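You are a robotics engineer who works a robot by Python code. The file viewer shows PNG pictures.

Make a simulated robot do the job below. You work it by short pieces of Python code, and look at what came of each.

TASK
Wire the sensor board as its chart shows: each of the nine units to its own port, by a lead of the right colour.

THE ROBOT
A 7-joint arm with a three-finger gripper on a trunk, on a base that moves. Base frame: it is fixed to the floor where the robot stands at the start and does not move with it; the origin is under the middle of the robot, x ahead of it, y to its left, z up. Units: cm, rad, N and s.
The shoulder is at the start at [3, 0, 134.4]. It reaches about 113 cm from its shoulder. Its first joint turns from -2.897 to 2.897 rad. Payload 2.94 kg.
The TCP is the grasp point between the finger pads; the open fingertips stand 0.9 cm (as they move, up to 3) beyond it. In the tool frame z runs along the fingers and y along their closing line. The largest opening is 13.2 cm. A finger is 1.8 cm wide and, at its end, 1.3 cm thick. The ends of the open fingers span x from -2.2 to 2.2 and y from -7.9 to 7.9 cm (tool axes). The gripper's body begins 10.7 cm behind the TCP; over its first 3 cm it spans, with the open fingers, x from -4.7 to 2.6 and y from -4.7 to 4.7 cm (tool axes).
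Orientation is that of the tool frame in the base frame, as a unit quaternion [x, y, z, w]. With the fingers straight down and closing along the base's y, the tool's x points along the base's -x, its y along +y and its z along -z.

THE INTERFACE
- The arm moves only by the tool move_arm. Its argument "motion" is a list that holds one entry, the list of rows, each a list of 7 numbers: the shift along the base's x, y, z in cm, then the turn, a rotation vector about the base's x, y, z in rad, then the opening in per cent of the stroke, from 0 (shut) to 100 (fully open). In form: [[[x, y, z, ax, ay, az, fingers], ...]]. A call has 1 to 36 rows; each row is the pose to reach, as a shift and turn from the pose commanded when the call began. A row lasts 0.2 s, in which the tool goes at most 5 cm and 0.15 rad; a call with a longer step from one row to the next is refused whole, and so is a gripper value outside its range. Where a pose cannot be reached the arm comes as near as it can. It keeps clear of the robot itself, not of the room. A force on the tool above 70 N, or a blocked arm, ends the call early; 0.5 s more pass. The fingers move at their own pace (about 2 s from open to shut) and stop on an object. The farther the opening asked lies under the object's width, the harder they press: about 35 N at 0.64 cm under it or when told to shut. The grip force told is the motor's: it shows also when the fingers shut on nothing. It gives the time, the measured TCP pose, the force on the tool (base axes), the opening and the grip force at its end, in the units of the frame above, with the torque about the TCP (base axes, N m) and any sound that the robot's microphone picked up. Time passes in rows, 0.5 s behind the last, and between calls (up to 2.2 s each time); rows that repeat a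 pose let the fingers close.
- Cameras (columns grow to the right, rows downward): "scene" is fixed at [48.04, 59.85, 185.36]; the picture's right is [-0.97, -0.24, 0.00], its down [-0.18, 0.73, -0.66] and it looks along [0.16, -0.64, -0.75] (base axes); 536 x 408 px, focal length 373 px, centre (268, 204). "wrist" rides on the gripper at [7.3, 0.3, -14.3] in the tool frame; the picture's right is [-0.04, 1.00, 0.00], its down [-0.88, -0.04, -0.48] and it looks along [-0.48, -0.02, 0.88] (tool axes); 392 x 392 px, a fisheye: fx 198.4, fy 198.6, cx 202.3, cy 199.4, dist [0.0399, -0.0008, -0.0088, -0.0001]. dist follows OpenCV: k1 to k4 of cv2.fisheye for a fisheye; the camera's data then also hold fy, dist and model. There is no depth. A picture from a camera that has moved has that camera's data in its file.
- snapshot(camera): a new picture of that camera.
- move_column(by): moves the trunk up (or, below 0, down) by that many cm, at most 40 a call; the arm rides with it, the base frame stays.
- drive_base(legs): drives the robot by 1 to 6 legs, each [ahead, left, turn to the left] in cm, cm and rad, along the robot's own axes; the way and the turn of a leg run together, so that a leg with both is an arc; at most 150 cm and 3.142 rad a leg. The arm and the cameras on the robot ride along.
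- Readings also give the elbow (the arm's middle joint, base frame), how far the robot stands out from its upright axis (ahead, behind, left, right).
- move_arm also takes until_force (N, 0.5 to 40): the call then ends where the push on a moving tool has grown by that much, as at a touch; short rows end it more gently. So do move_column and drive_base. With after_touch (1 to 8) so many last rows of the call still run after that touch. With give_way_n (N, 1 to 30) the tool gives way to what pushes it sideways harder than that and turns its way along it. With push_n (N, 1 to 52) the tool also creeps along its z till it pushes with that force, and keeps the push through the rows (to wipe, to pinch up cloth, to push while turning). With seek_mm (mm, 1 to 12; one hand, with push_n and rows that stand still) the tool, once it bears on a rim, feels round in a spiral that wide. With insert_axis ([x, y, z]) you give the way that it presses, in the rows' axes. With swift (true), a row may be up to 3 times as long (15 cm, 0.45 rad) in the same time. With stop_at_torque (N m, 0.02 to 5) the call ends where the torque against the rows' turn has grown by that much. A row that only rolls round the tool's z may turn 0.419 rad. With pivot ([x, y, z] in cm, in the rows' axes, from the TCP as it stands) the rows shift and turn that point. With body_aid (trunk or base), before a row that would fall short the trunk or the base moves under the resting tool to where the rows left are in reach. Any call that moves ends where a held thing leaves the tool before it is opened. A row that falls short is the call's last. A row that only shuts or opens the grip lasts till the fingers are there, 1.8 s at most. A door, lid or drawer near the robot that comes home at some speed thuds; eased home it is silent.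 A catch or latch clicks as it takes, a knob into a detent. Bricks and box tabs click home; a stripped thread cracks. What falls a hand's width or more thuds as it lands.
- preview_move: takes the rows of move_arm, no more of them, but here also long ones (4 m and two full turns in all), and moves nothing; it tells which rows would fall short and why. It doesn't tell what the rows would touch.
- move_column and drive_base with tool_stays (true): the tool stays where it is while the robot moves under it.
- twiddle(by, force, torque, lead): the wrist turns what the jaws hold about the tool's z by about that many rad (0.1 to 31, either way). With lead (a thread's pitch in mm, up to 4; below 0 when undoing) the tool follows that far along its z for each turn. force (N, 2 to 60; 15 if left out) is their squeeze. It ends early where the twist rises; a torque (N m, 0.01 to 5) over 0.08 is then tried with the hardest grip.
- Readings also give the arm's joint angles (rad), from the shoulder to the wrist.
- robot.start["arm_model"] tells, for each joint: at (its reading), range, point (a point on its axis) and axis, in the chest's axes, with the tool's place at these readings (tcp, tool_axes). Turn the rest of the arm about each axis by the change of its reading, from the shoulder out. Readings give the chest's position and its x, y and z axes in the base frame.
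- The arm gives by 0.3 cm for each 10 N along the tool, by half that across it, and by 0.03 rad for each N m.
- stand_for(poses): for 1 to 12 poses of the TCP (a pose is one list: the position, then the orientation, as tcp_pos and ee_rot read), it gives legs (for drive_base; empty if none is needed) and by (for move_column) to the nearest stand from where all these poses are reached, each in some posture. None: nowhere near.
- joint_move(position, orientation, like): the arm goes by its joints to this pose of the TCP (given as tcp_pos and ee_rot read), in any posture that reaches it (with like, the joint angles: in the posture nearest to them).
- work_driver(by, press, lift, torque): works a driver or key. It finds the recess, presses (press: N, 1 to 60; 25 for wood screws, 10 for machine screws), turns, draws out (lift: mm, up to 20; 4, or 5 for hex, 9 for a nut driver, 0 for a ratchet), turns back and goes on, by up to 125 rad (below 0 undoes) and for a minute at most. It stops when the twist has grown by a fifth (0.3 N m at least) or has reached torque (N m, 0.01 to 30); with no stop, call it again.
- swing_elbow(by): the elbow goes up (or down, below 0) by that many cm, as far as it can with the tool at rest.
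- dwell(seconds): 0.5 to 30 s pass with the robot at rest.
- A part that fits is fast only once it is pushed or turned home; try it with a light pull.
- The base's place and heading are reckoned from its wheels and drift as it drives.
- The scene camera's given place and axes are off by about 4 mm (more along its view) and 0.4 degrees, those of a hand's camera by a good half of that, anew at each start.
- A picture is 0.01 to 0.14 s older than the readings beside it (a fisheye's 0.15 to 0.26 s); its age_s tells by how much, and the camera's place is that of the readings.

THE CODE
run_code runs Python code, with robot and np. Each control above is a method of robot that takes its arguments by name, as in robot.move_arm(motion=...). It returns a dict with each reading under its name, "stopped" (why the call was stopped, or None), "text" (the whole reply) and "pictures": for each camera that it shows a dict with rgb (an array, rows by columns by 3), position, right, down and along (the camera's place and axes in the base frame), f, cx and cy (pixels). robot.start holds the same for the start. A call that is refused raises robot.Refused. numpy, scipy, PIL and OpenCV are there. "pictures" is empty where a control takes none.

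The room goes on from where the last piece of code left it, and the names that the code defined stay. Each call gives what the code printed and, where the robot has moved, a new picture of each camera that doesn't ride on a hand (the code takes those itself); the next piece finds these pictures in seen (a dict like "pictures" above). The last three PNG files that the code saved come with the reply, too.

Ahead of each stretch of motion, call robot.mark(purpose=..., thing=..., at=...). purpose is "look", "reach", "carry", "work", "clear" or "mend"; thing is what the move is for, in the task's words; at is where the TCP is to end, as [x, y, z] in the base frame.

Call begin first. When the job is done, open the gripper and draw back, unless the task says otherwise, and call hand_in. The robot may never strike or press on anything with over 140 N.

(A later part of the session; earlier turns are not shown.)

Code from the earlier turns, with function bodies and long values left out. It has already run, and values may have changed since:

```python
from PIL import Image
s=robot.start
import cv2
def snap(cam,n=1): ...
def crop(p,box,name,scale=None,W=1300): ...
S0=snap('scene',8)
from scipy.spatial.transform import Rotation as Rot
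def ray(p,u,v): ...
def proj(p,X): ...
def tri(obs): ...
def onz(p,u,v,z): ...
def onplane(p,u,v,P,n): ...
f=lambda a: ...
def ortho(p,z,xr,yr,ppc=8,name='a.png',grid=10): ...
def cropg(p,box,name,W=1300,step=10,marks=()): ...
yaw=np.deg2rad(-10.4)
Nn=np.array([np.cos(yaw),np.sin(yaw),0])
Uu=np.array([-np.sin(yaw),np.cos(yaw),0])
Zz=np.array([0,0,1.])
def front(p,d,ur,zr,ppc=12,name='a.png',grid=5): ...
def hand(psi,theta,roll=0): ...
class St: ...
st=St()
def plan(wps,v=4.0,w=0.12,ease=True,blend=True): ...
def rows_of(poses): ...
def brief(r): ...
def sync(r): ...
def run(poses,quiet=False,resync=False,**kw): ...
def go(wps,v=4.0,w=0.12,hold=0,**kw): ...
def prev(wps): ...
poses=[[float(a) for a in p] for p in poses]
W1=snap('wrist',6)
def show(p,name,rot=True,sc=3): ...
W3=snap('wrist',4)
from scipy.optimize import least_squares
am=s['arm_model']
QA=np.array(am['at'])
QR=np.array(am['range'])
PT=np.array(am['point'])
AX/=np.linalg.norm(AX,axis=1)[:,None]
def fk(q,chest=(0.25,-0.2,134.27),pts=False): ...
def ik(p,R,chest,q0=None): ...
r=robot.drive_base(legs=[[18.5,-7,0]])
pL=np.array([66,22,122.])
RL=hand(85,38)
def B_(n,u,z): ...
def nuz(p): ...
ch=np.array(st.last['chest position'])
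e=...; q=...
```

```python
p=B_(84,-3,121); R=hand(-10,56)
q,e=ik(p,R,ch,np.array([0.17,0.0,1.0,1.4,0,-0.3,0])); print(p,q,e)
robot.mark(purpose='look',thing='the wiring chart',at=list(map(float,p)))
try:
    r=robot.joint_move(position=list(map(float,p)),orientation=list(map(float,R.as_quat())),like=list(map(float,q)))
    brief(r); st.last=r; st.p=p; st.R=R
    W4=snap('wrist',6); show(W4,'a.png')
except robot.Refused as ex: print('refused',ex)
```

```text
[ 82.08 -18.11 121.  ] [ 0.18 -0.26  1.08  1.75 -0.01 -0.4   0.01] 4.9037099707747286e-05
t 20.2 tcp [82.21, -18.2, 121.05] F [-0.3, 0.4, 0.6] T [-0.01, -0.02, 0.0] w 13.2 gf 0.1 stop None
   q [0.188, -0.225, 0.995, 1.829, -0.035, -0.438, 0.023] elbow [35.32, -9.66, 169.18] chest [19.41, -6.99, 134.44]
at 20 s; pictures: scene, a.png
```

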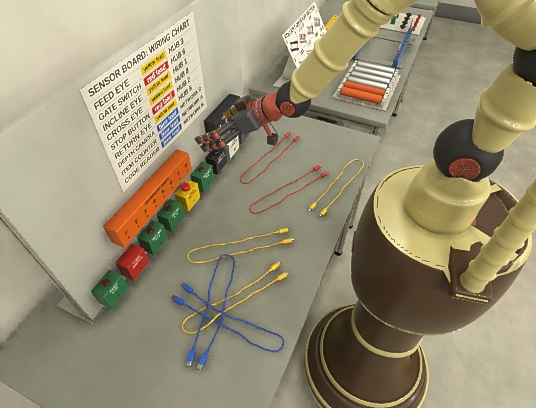

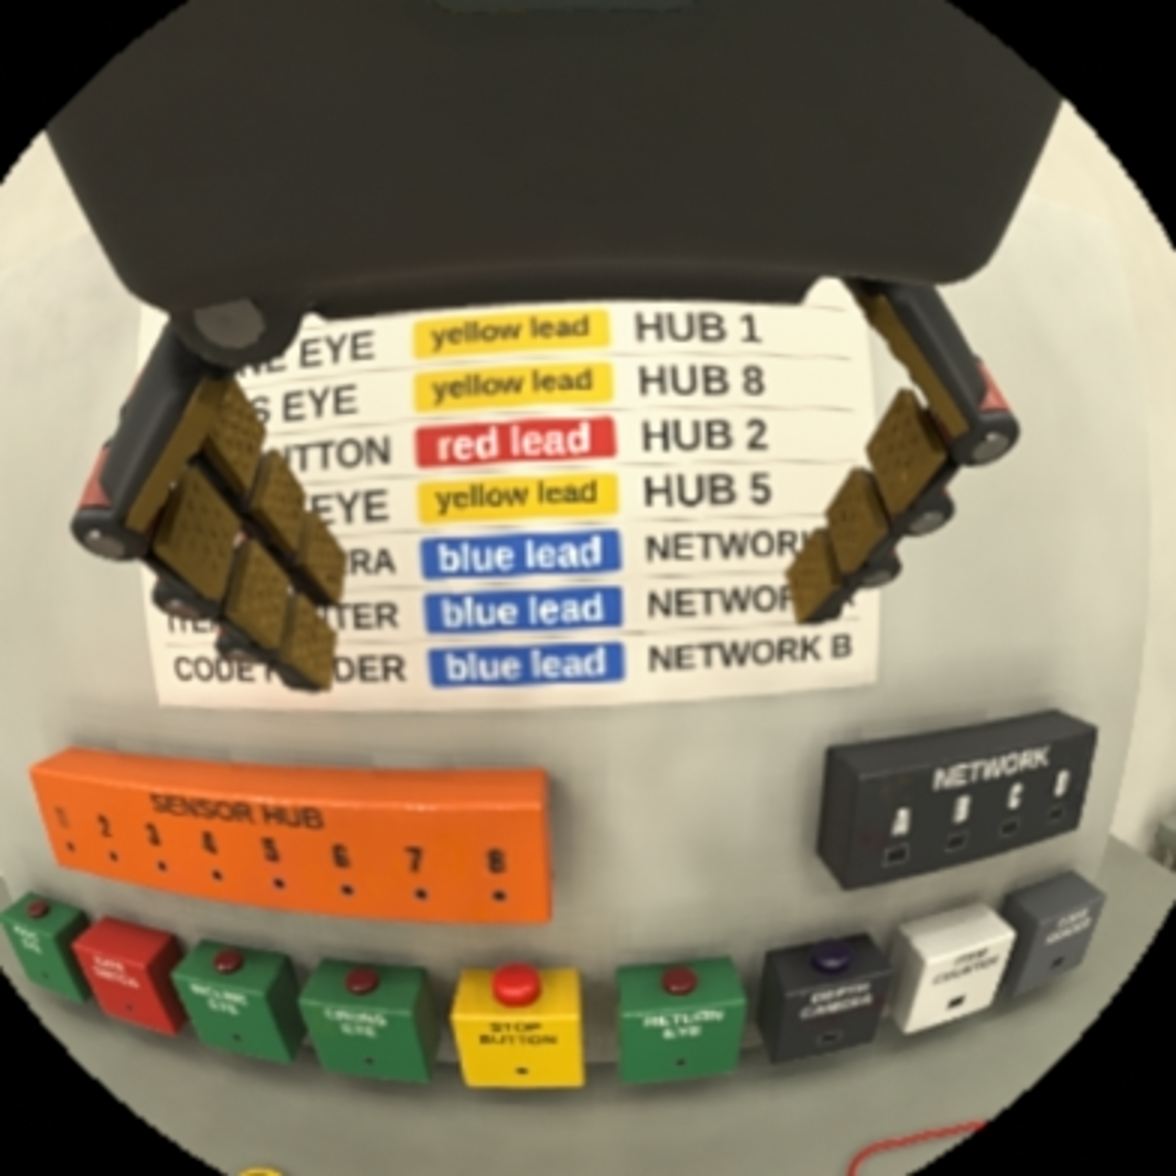

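```python
W4=snap('wrist',16); S1=snap('scene',8)
def cropr(p,box,name,**kw):
    """crop of the wrist picture, shown upright (turned by 180), labelled in true pixels"""
    x0,y0,x1,y1=[int(round(b)) for b in box]; W=kw.get('W',1200); step=kw.get('step',10)
    sc=W/max(x1-x0,y1-y0)
    im=np.array(Image.fromarray(p['rgb']).crop((x0,y0,x1,y1)).resize((int((x1-x0)*sc),int((y1-y0)*sc)),Image.BICUBIC))
    if kw.get('gamma'): im=(255*(im/255.)**kw['gamma']).astype(np.uint8)
    im=np.ascontiguousarray(im[::-1,::-1]); H_,W_=im.shape[:2]
    T=lambda u,v:(int(round(W_-1-((u-x0+.5)*sc-.5))),int(round(H_-1-((v-y0+.5)*sc-.5))))
    for u in range(int(np.ceil(x0/step))*step,x1,step):
        c,_=T(u,0); cv2.line(im,(c,0),(c,10),(255,0,255),1); cv2.putText(im,str(u),(c-14,24),0,0.45,(255,0,255),1)
        for v in range(int(np.ceil(y0/step))*step,y1,step): cv2.circle(im,T(u,v),1,(255,0,255),-1)
    for v in range(int(np.ceil(y0/step))*step,y1,step):
        _,r=T(0,v); cv2.line(im,(0,r),(10,r),(255,0,255),1); cv2.putText(im,str(v),(12,r+4),0,0.45,(255,0,255),1)
    for m in kw.get('marks',()): cv2.drawMarker(im,T(m[0],m[1]),(0,255,255),cv2.MARKER_CROSS,12,1)
    for L in kw.get('lines',()):
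        cv2.polylines(im,[np.array([T(*a) for a in L],np.int32)],False,(0,255,255),1,cv2.LINE_AA)
    if name: Image.fromarray(im).save(name)
    return im
cropr(W4,(15,30,140,160),'a.png',gamma=0.6);
cropg(S1,(185,80,305,170),'b.png');
cropr(W4,(190,25,392,140),'c.png',W=1500);
```

```text
at 20 s; pictures: a.png, b.png, c.png
```

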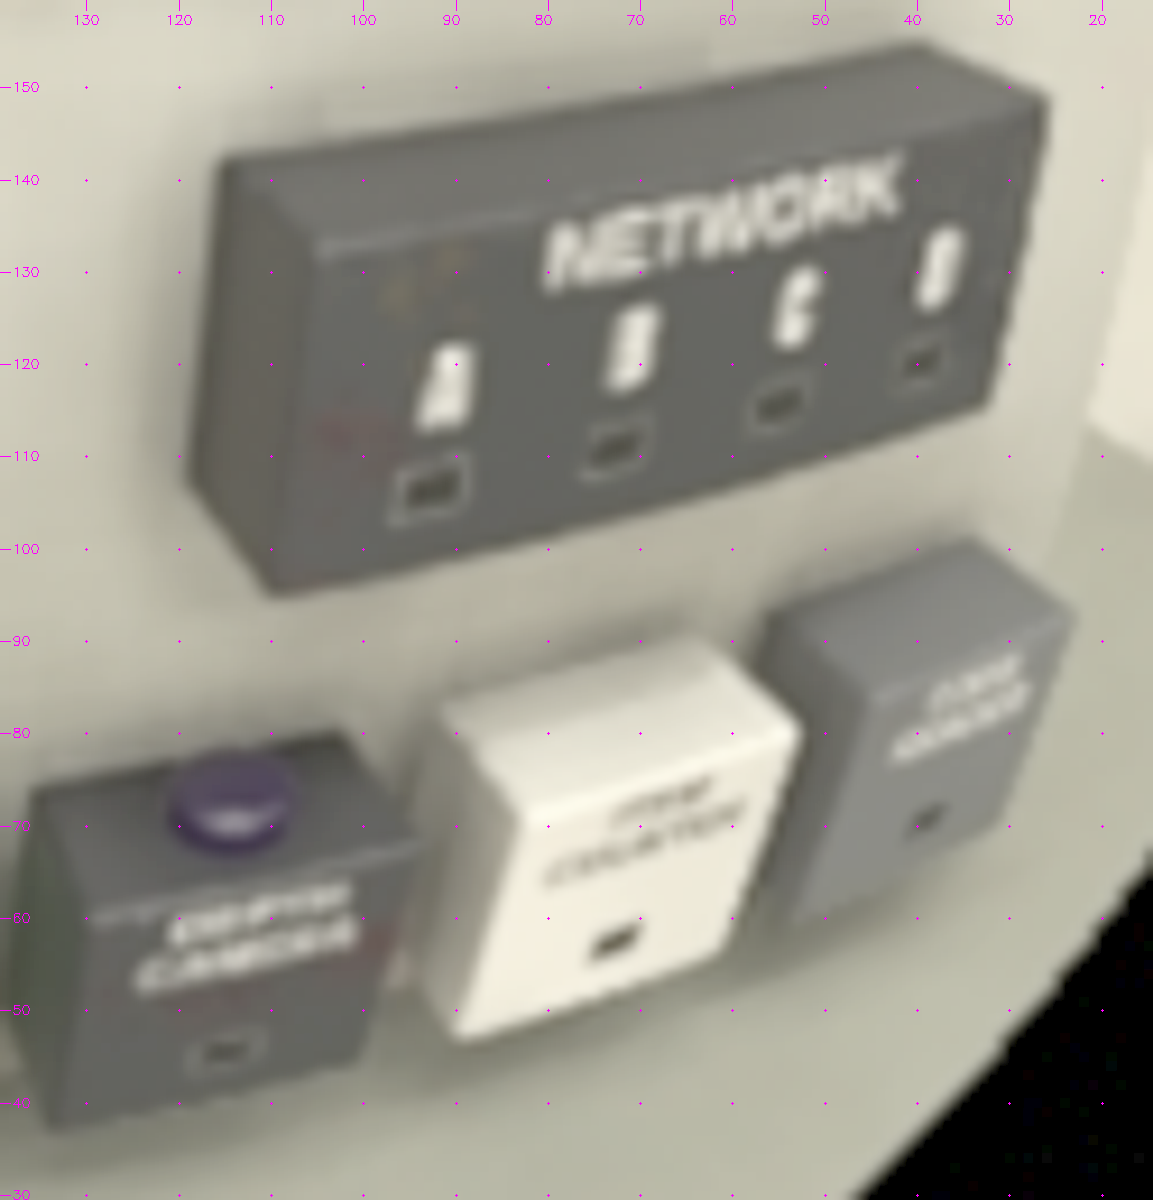

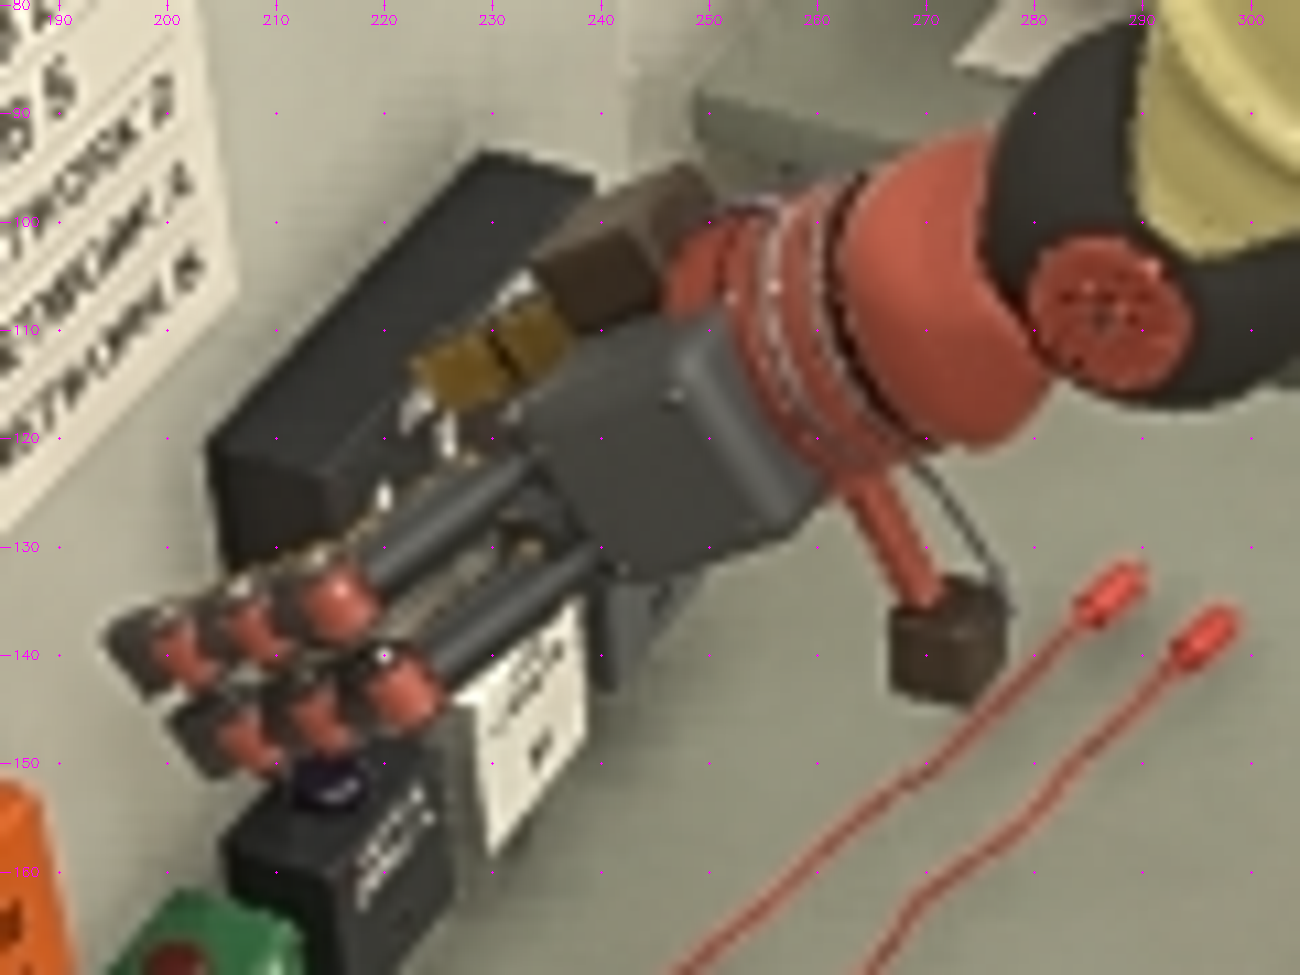

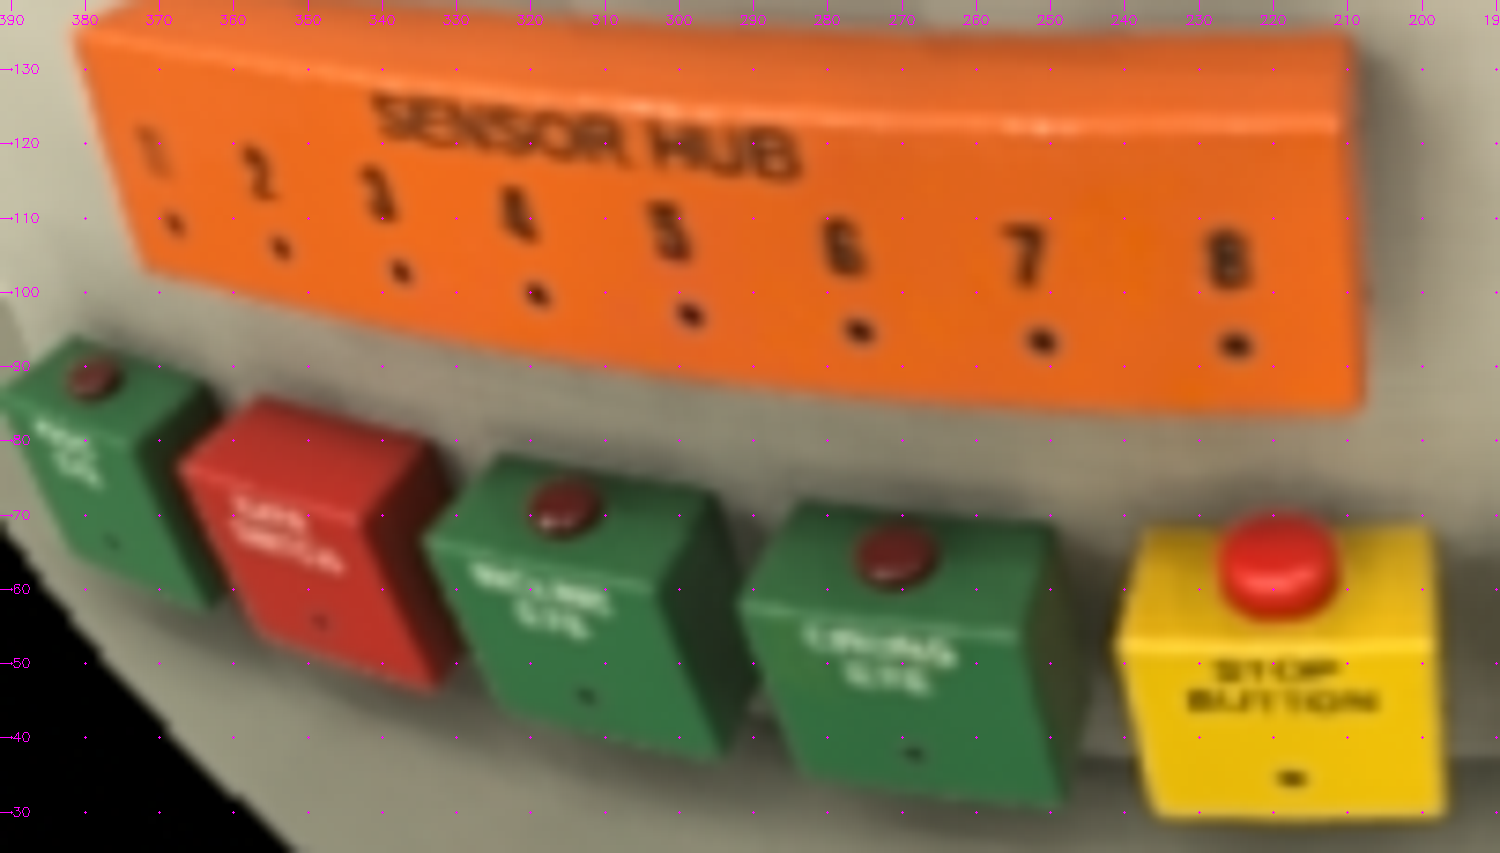

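```python
A=(B_(83,14,110),hand(0,46),26); B=(B_(72,38,110),hand(88,36),26)
r=prev([A,B])
```

```text
every row is in reach
at 20 s; pictures: scene
```

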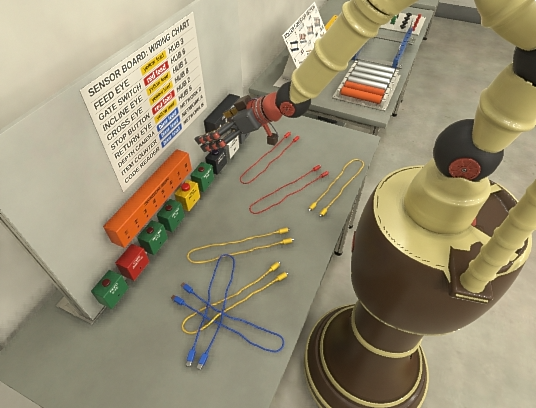

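```python
robot.mark(purpose='look',thing='the sockets, and the left side for the missing leads',at=list(map(float,B[0])))
go([A],v=3.0)
def wsnap(n=12):
    p=snap('wrist',n); p['tcp']=np.array(st.last['tcp_pos']); p['quat']=np.array(st.last['ee_rot']); p['w']=st.last['gripper_width']; p['q']=st.last['joint angles']; return p
W4['tcp']=np.array([82.21,-18.2,121.05])
W5=wsnap(); show(W5,'a.png'); S2=snap('scene',6)
go([B])
W6=wsnap(); show(W6,'b.png'); S3=snap('scene',6)
```

```text
t 22.4 tcp [84.22, -1.15, 110.02] F [-1.2, 0.9, 0.3] T [0.02, 0.04, -0.05] w 3.39 gf 0.0 stop None
   q [-0.14, 0.028, 1.002, 1.684, 0.278, -0.389, -0.162] elbow [43.42, -4.12, 164.67] chest [19.49, -6.89, 134.19] joints allow a turn about the tool's z of: [3.665, -2.793]
   err [0.06 0.06 0.02] [-0.32 -0.16 -0.13]
t 25.9 tcp [77.75, 24.53, 109.93] F [-0.2, -0.2, 0.3] T [0.0, -0.01, 0.02] w 3.39 gf 0.0 stop None
   q [-0.278, 0.532, 0.339, 1.705, -2.037, -0.675, 0.955] elbow [52.03, 1.52, 164.84] chest [19.66, -6.67, 134.02] joints allow a turn about the tool's z of: [2.094, -4.189]
   err [ 0.07  0.15 -0.07] [-0.15  0.29 -0.21]
at 26 s; pictures: scene, a.png, b.png
```

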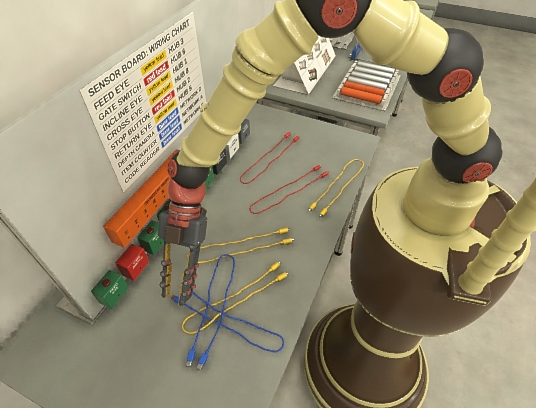

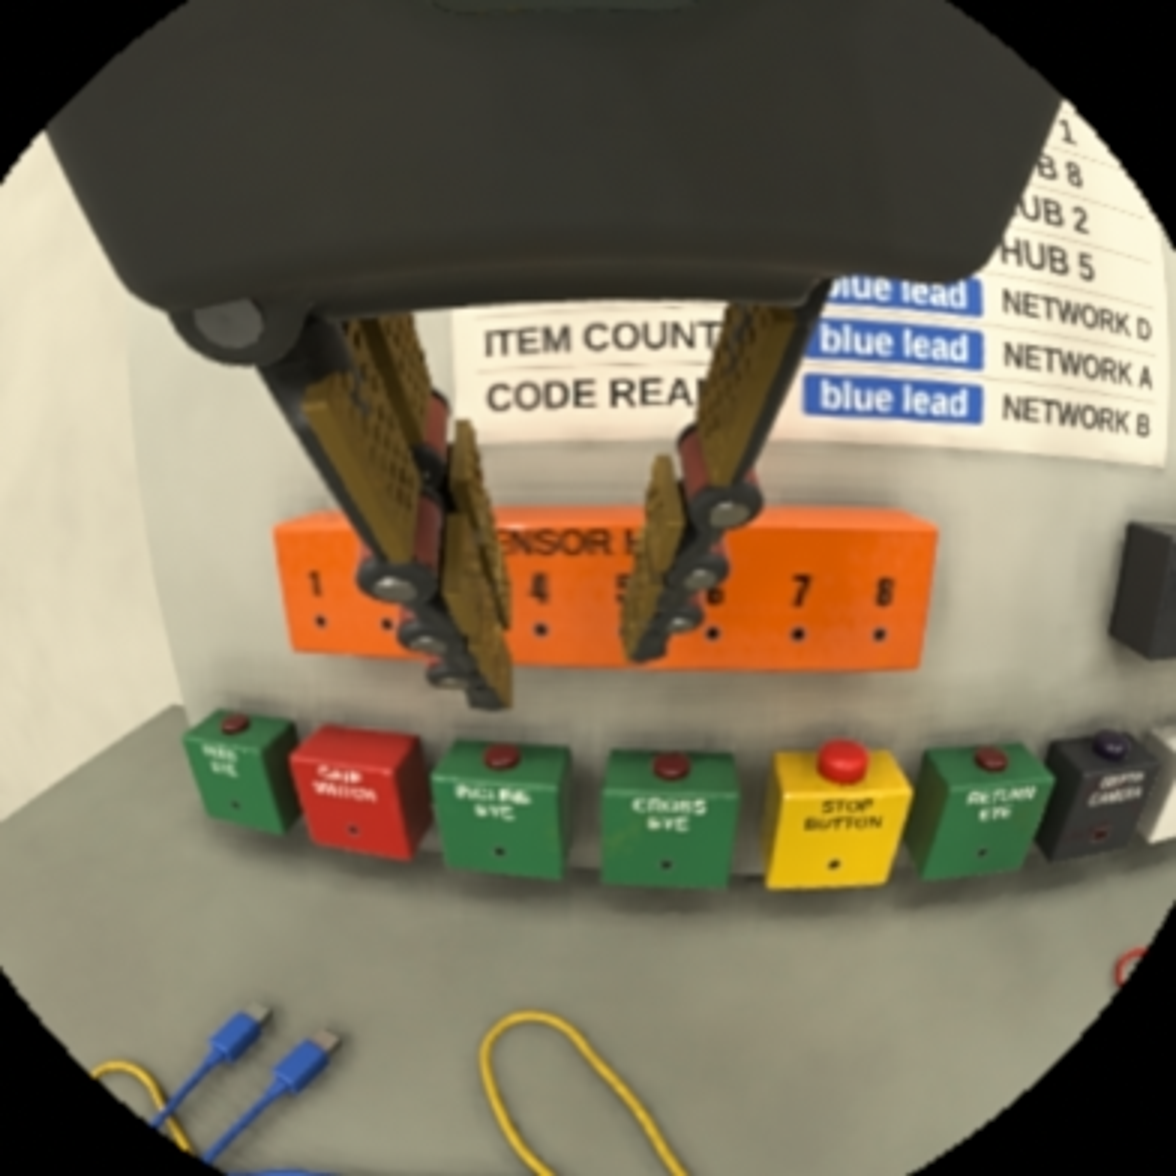

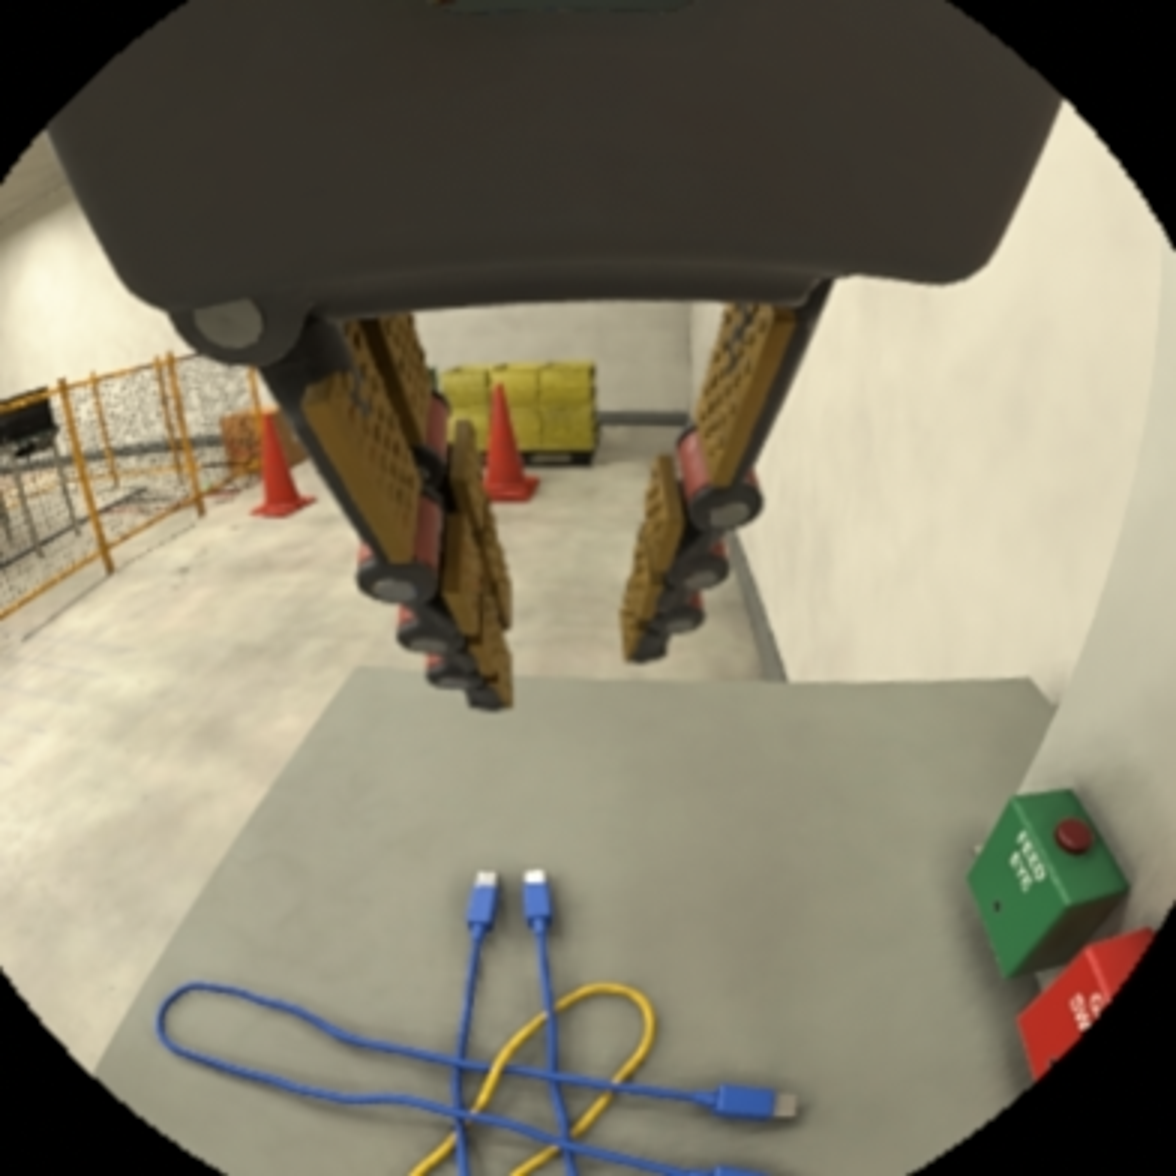

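```python
cropr(W3,(160,180,290,280),'a.png',W=1400);
cropr(W1,(60,20,392,200),'b.png',W=1500,gamma=0.7,step=20);
cropr(W6,(150,190,392,290),'c.png',W=1500,step=20);
```

```text
at 26 s; pictures: a.png, b.png, c.png
```

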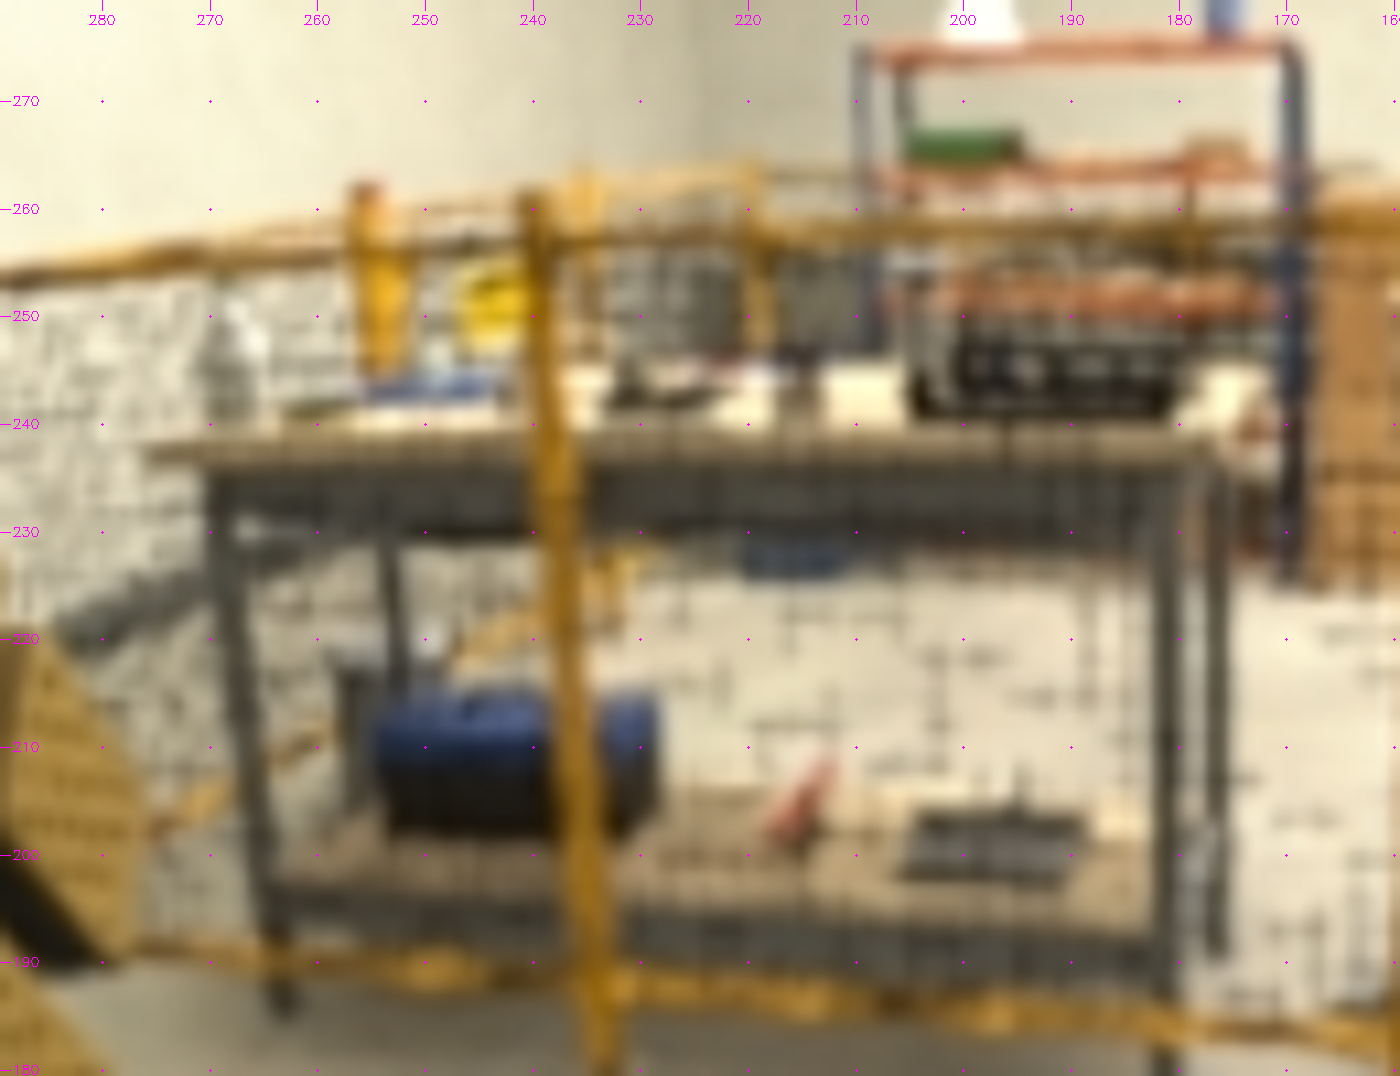

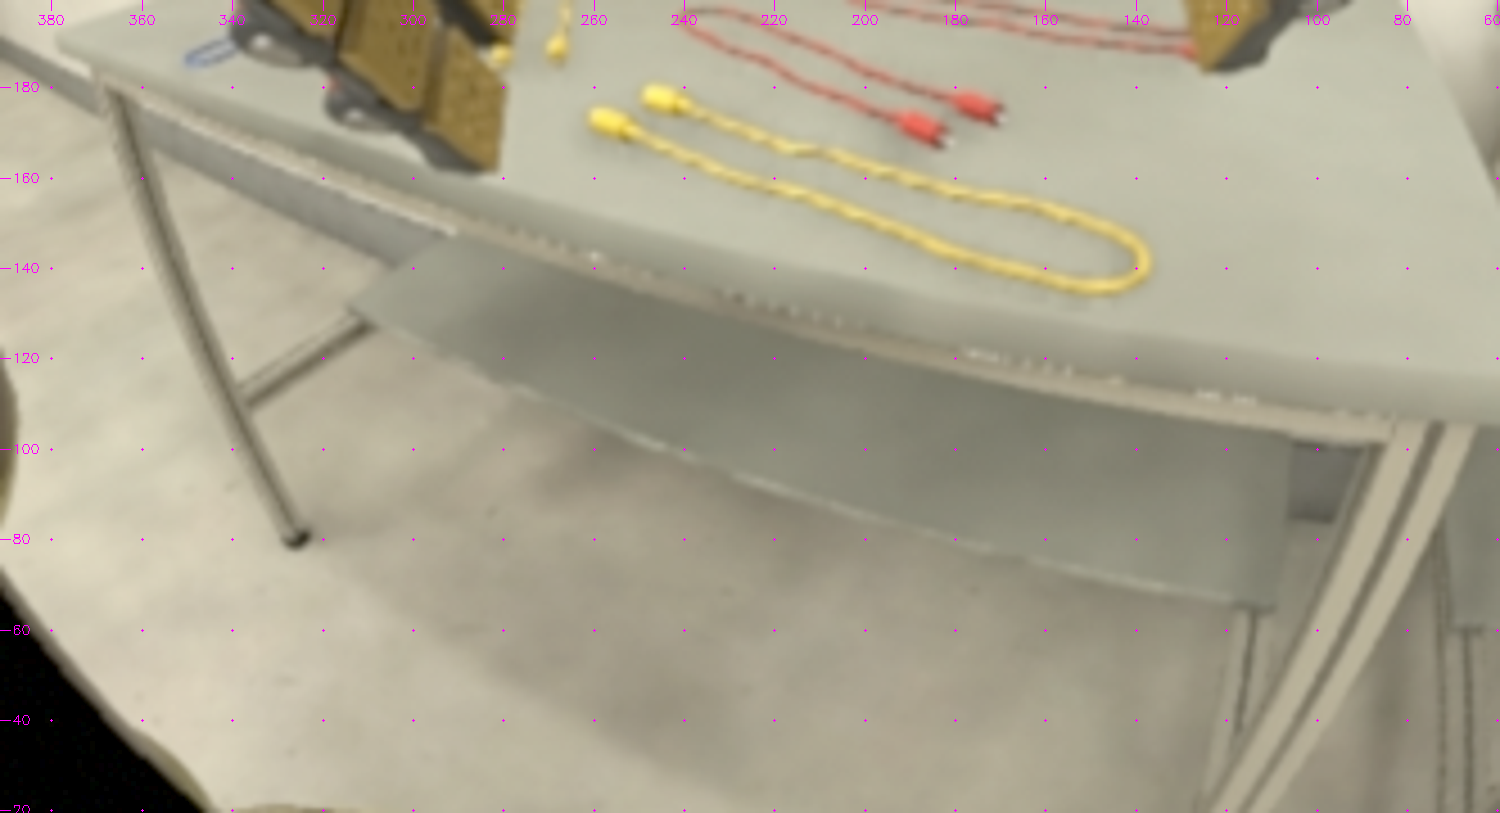

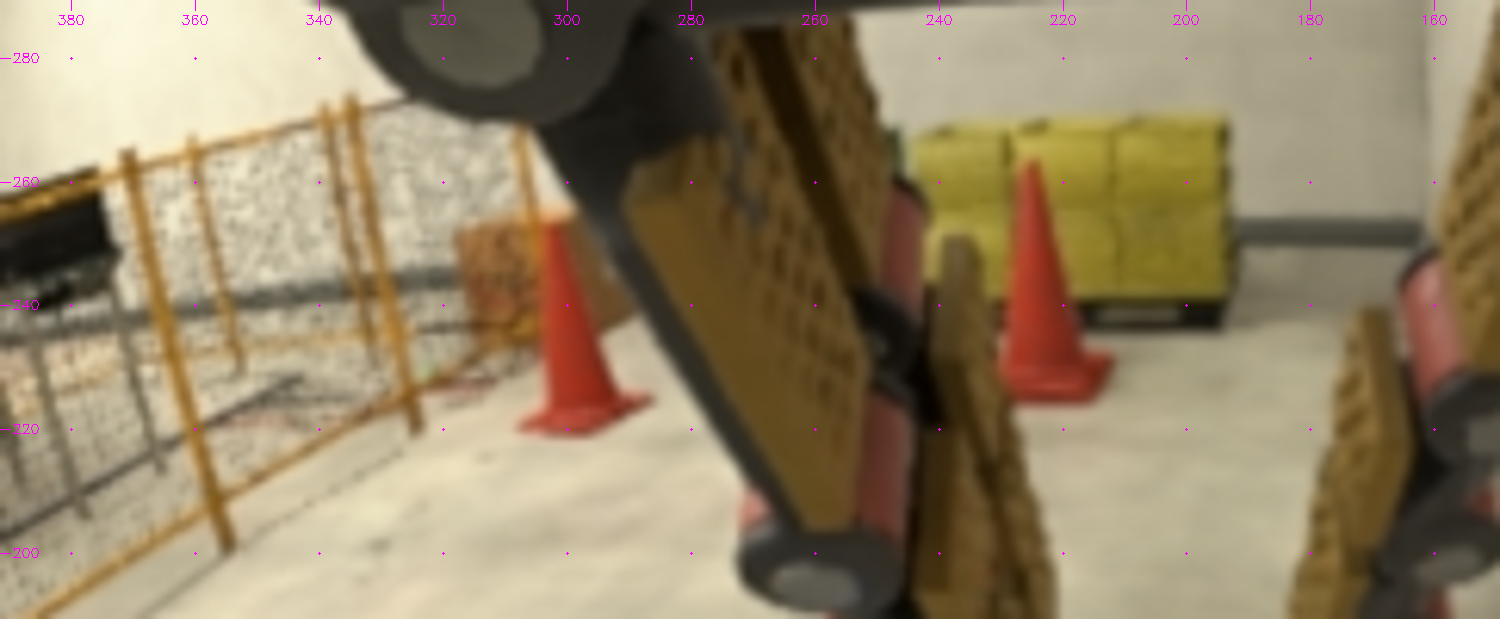

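```python
def blob(p,u,v,r=4,it=3):
    g=p['rgb'].astype(float).max(2)
    for _ in range(it):
        x0,y0=int(round(u)),int(round(v)); R=r+2
        if x0-R<0 or y0-R<0 or x0+R+1>g.shape[1] or y0+R+1>g.shape[0]: return None
        P=g[y0-R:y0+R+1,x0-R:x0+R+1]; yy,xx=np.mgrid[y0-R:y0+R+1,x0-R:x0+R+1]
        d=np.hypot(xx-u,yy-v); bg=np.median(P[(d>r)&(d<=R)])
        w=np.clip(bg-P,0,None)*(d<=r); w=np.clip(w-0.25*w.max(),0,None)
        if w.sum()<=0: return None
        u,v=(w*xx).sum()/w.sum(),(w*yy).sum()/w.sum()
    return np.array([u,v])
fs=lambda x,y:(391-((x+.5)/3-.5),391-((y+.5)/3-.5))
g4={'H1':(367.9,109.2),'H2':(353.6,105.9),'H3':(337.4,102.7),'H4':(319,99.7),'H5':(298.4,97),'H6':(275.7,94.8),'H7':(251.2,93.4),'H8':(225,92.9),
'feed':(376.4,66.3),'gate':(348.3,55.6),'incl':(312.5,45.6),'cross':(268.5,37.9),'stop':(217.5,34.6),'ret':fs(681,1062),'depth':(115,45.4),'item':(72.6,57.5),'code':(38.7,70.8),
'NA':(92.7,106.6),'NB':(72.6,111),'NC':(55,115.6),'ND':(39.4,120.2)}
g5={'H1':fs(320,622),'H2':fs(387,624),'H4':fs(541,630),'H6':fs(712,633),'H7':fs(798,634),'H8':fs(879,634),'feed':fs(235,804),'gate':fs(353,829),'incl':fs(500,851),'cross':fs(666,864),'stop':fs(834,863),'ret':fs(982,853),'depth':fs(1100,835)}
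g6={'feed':fs(997,906)}
OBS=[]
for nm,p,g in [('W4',W4,g4),('W5',W5,g5),('W6',W6,g6)]:
    for k,(u,v) in g.items():
        b=blob(p,u,v,r=4 if k in('depth','item','code','NA','NB','NC','ND') else 3)
        if k=='H2' and nm=='W5': continue
        print(nm,k,b,b-np.array([u,v])); OBS.append((p,k,b))
for k in g4:
    o=[(p,*b) for p,kk,b in OBS if kk==k]
    if len(o)>1: X,e=tri(o); print(k,nuz(X),np.array(e))
print(W5['position'],W5['tcp'],W5['quat'],W5['right'].tolist())
```

```text
W4 H1 [367.94 109.26] [0.04 0.06]
W4 H2 [353.63 106.  ] [0.03 0.1 ]
W4 H3 [337.43 102.74] [0.03 0.04]
W4 H4 [319.05  99.67] [ 0.05 -0.03]
W4 H5 [298.47  96.98] [ 0.07 -0.02]
W4 H6 [275.7   94.77] [-0.   -0.03]
W4 H7 [251.09  93.43] [-0.11  0.03]
W4 H8 [225.04  92.85] [ 0.04 -0.05]
W4 feed [376.34  66.32] [-0.06  0.02]
W4 gate [348.38  55.33] [ 0.08 -0.27]
W4 incl [312.45  45.54] [-0.05 -0.06]
W4 cross [268.38  37.77] [-0.12 -0.13]
W4 stop [217.49  34.49] [-0.01 -0.11]
W4 ret [164.5   37.33] [ 0.16 -0.01]
W4 depth [115.17  45.48] [0.17 0.08]
W4 item [72.72 57.44] [ 0.12 -0.06]
W4 code [39.02 70.69] [ 0.32 -0.11]
W4 NA [ 92.54 106.38] [-0.16 -0.22]
W4 NB [ 72.79 110.83] [ 0.19 -0.17]
W4 NC [ 55.02 115.55] [ 0.02 -0.05]
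W4 ND [ 39.59 120.2 ] [0.19 0.  ]
W5 H1 [284.56 184.36] [-0.11  0.36]
W5 H4 [211.17 181.54] [0.17 0.21]
W5 H6 [153.93 180.35] [-0.07  0.02]
W5 H7 [125.4  180.05] [0.06 0.05]
W5 H8 [ 98.32 179.92] [-0.02 -0.08]
W5 feed [312.96 123.14] [-0.04 -0.19]
W5 gate [273.74 114.87] [ 0.07 -0.13]
W5 incl [224.93 107.6 ] [ 0.26 -0.07]
W5 cross [169.39 103.21] [ 0.06 -0.13]
W5 stop [113.46 103.28] [ 0.12 -0.39]
W5 ret [ 64.05 107.23] [0.05 0.23]
W5 depth [ 24.62 113.03] [-0.05  0.03]
W6 feed [59.12 89.35] [0.12 0.01]
H1 [ 93.77  29.03 104.62] [0.2 0.2]
H4 [ 93.71  17.05 104.66] [0.21 0.21]
H6 [ 93.64   9.01 104.71] [0.21 0.21]
H7 [ 93.59   4.99 104.74] [0.21 0.21]
H8 [ 93.52   0.97 104.77] [0.21 0.21]
feed [94.56 40.09 89.94] [0.29 0.15 0.16]
gate [93.88 29.84 90.43] [0.24 0.24]
incl [93.92 20.24 90.37] [0.21 0.21]
cross [93.76 10.54 90.46] [0.2 0.2]
stop [93.6   0.83 90.59] [0.21 0.21]
ret [93.44 -8.83 90.73] [0.22 0.22]
depth [ 93.27 -18.43  90.8 ] [0.21 0.21]
[ 68.86  -0.73 114.75] [ 84.22  -1.15 110.02] [ 0.    0.92 -0.    0.39] [0.0316, 0.9991, 0.0257]
at 26 s; pictures: none, as the robot has not moved
```

```python
UN=['feed','gate','incl','cross','stop','ret','depth','item','code']
def board_pts(b):
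    n0,u0,yw,zu,zh,zn,pu,uh,ph,un,pn,dn=b
    N=np.array([np.cos(yw),np.sin(yw),0]);U=np.array([-np.sin(yw),np.cos(yw),0]); D={}
    for i,k in enumerate(UN): D[k]=n0*N+(u0-(i-4)*pu)*U+zu*Zz
    for i in range(8): D['H%d'%(i+1)]=(n0+dn)*N+(uh-i*ph)*U+zh*Zz
    for i,k in enumerate('ABCD'): D['N'+k]=(n0+dn)*N+(un-i*pn)*U+zn*Zz
    return D
def adj(p,m,e=None):
    M=np.array([p['right'],p['down'],p['along']],float).T
    uu,_,vt=np.linalg.svd(M); M=uu@vt
    M2=M@Rot.from_rotvec(m[:3]).as_matrix(); pos=np.array(p['position'])+M@m[3:6]
    if e is not None: M2=Rot.from_rotvec(e[:3]).as_matrix()@M2; pos=pos+e[3:6]
    q=dict(p); q.update(position=pos,right=M2[:,0],down=M2[:,1],along=M2[:,2]); return q
gs={'feed':(118.4,294.7),'gate':(140,267.5),'incl':(160,242.3),'cross':(177.5,220.5),'stop':(193.7,200),'ret':(208,182),'item':(234.5,149),'code':(245.7,134.7),
'H1':(128.3,237),'H2':(138,226),'H3':(147,215.6),'H4':(155.7,205.4),'H5':(164,196),'H6':(172,187),'H7':(179.6,178.4),'H8':(187,169.8)}
SOBS=[(k,blob(S0,*v,r=2)) for k,v in gs.items()]
bprior=np.array([93.6,0.9,yaw,90.6,104.7,104.7,9.6,29,4.0,-19.5,4.0,0])
def BA(OBS,verbose=True,sp=0.04,sr=0.06):
    pics=[]; 
    for p,_,_ in OBS:
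        if not any(p is q for q in pics): pics.append(p)
    idx=[[i for i,q in enumerate(pics) if q is p][0] for p,_,_ in OBS]
    def res(x):
        b=x[:12];m=x[12:18];sc=x[18:24];E=x[24:].reshape(-1,6); D=board_pts(b)
        cs=[adj(p,m,E[i]) for i,p in enumerate(pics)]
        r=[(proj(cs[i],D[k])-uv)/0.2 for i,(p,k,uv) in zip(idx,OBS)]
        c=adj(S0,sc); r+=[(proj(c,D[k])-uv)/0.3 for k,uv in SOBS]
        return np.r_[np.concatenate(r),m[:3]/np.deg2rad(0.25),m[3:]/0.25,sc[:3]/np.deg2rad(0.6),sc[3:]/1.0,(E[:,:3]/np.deg2rad(sr)).ravel(),(E[:,3:]/sp).ravel(),(b[4]-b[5])/0.3,b[11]/0.3]
    o=least_squares(res,np.r_[bprior,np.zeros(12+6*len(pics))],loss='soft_l1',f_scale=2.0,x_scale='jac')
    cov=np.linalg.inv(o.jac.T@o.jac); sd=np.sqrt(np.diag(cov)); x=o.x
    if verbose:
        with np.printoptions(precision=3):
            print('board',x[:12],'yaw',np.rad2deg(x[2]));print('sd',sd[:12]);print('mount',np.rad2deg(x[12:15]),x[15:18],'sd',np.rad2deg(sd[12:15]),sd[15:18]); print('scene',np.rad2deg(x[18:21]),x[21:24])
            print('rms px',np.sqrt(np.mean((o.fun[:2*len(OBS)]*0.2)**2)))
            for e in x[24:].reshape(-1,6)[-6:]: print('  pic',np.rad2deg(e[:3]),e[3:])
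    return x
x=BA(OBS); bd=x[:12]; MNT=x[12:18]; SCN=x[18:24]; SOCK=board_pts(bd)
```

```text
board [ 93.453   2.407  -0.197  90.563 104.648 104.593   9.646  30.547   4.02  -18.718   4.023   0.012] yaw -11.297807923204056
sd [0.189 0.266 0.003 0.304 0.269 0.271 0.047 0.251 0.019 0.317 0.03  0.063]
mount [-0.019 -0.078  0.452] [-0.067 -0.103  0.024] sd [0.179 0.18  0.07 ] [0.107 0.218 0.137]
scene [-0.154  0.401  0.223] [-0.231  0.172  0.572]
rms px 0.06616235773457779
  pic [ 0.012 -0.079  0.049] [0.022 0.02  0.051]
  pic [-0.005  0.077 -0.053] [-0.027 -0.022 -0.057]
  pic [ 0.003 -0.008 -0.   ] [0.004 0.002 0.004]
at 26 s; pictures: none, as the robot has not moved
```

```python
import inspect
def BA(OBS,verbose=True,sp=0.04,sr=0.06):
    pics=[]; 
    for p,_,_ in OBS:
        if not any(p is q for q in pics): pics.append(p)
    idx=[[i for i,q in enumerate(pics) if q is p][0] for p,_,_ in OBS]
    def res(x):
        b=x[:12];m=x[12:18];sc=x[18:24];E=x[24:].reshape(-1,6); D=board_pts(b)
        cs=[adj(p,m,E[i]) for i,p in enumerate(pics)]
        r=[(proj(cs[i],D[k])-uv)/0.15 for i,(p,k,uv) in zip(idx,OBS)]
        c=adj(S0,sc); r+=[(proj(c,D[k])-uv)/0.3 for k,uv in SOBS]
        return np.r_[np.concatenate(r),m[:3]/np.deg2rad(0.25),m[3:]/0.25,sc[:3]/np.deg2rad(0.6),sc[3:]/1.0,(E[:,:3]/np.deg2rad(sr)).ravel(),(E[:,3:]/sp).ravel(),(b[4]-b[5])/0.05,b[11]/0.05,(b[6]-9.6)/0.005,(b[8]-4)/0.003,(b[10]-4)/0.003]
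    o=least_squares(res,np.r_[bprior,np.zeros(12+6*len(pics))],loss='soft_l1',f_scale=2.0,x_scale='jac')
    cov=np.linalg.inv(o.jac.T@o.jac); sd=np.sqrt(np.diag(cov)); x=o.x
    if verbose:
        with np.printoptions(precision=3):
            print('board',x[:12],'yaw',np.rad2deg(x[2]));print('sd',sd[:12]);print('mount',np.rad2deg(x[12:15]),x[15:18],'sd',np.rad2deg(sd[12:15]),sd[15:18]); print('scene',np.rad2deg(x[18:21]),x[21:24])
            print('rms px',np.sqrt(np.mean((o.fun[:2*len(OBS)]*0.15)**2)))
            for e in x[24:].reshape(-1,6)[-6:]: print('  pic',np.rad2deg(e[:3]),e[3:])
    return x
def setcal(x):
    global bd,MNT,SCN,SOCK,yaw,Nn,Uu,YAW,bprior
    bd=x[:12]; MNT=x[12:18]; SCN=x[18:24]; SOCK=board_pts(bd); yaw=bd[2]; YAW=np.rad2deg(yaw); bprior=bd.copy()
    Nn=np.array([np.cos(yaw),np.sin(yaw),0]); Uu=np.array([-np.sin(yaw),np.cos(yaw),0])
setcal(BA(OBS))
cropr(W6,(165,145,255,215),'a.png',step=5);
cropr(W6,(195,70,245,110),'b.png',step=5);
cropr(W5,(268,18,330,65),'c.png',step=5);
```

```text
board [ 93.289   2.486  -0.197  90.735 104.751 104.713   9.6    30.493   4.    -18.531   4.      0.003] yaw -11.306266184317582
sd [0.083 0.238 0.003 0.242 0.241 0.241 0.005 0.236 0.003 0.244 0.003 0.036]
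mount [-0.047 -0.09   0.445] [-0.    -0.093 -0.029] sd [0.144 0.175 0.063] [0.083 0.216 0.115]
scene [-0.139  0.392  0.244] [-0.206  0.193  0.966]
rms px 0.06476483339456827
  pic [ 0.015 -0.072  0.065] [0.024 0.041 0.044]
  pic [-0.013  0.067 -0.073] [-0.027 -0.043 -0.047]
  pic [ 0.003 -0.005  0.001] [0.002 0.002 0.003]
at 26 s; pictures: a.png, b.png, c.png
```

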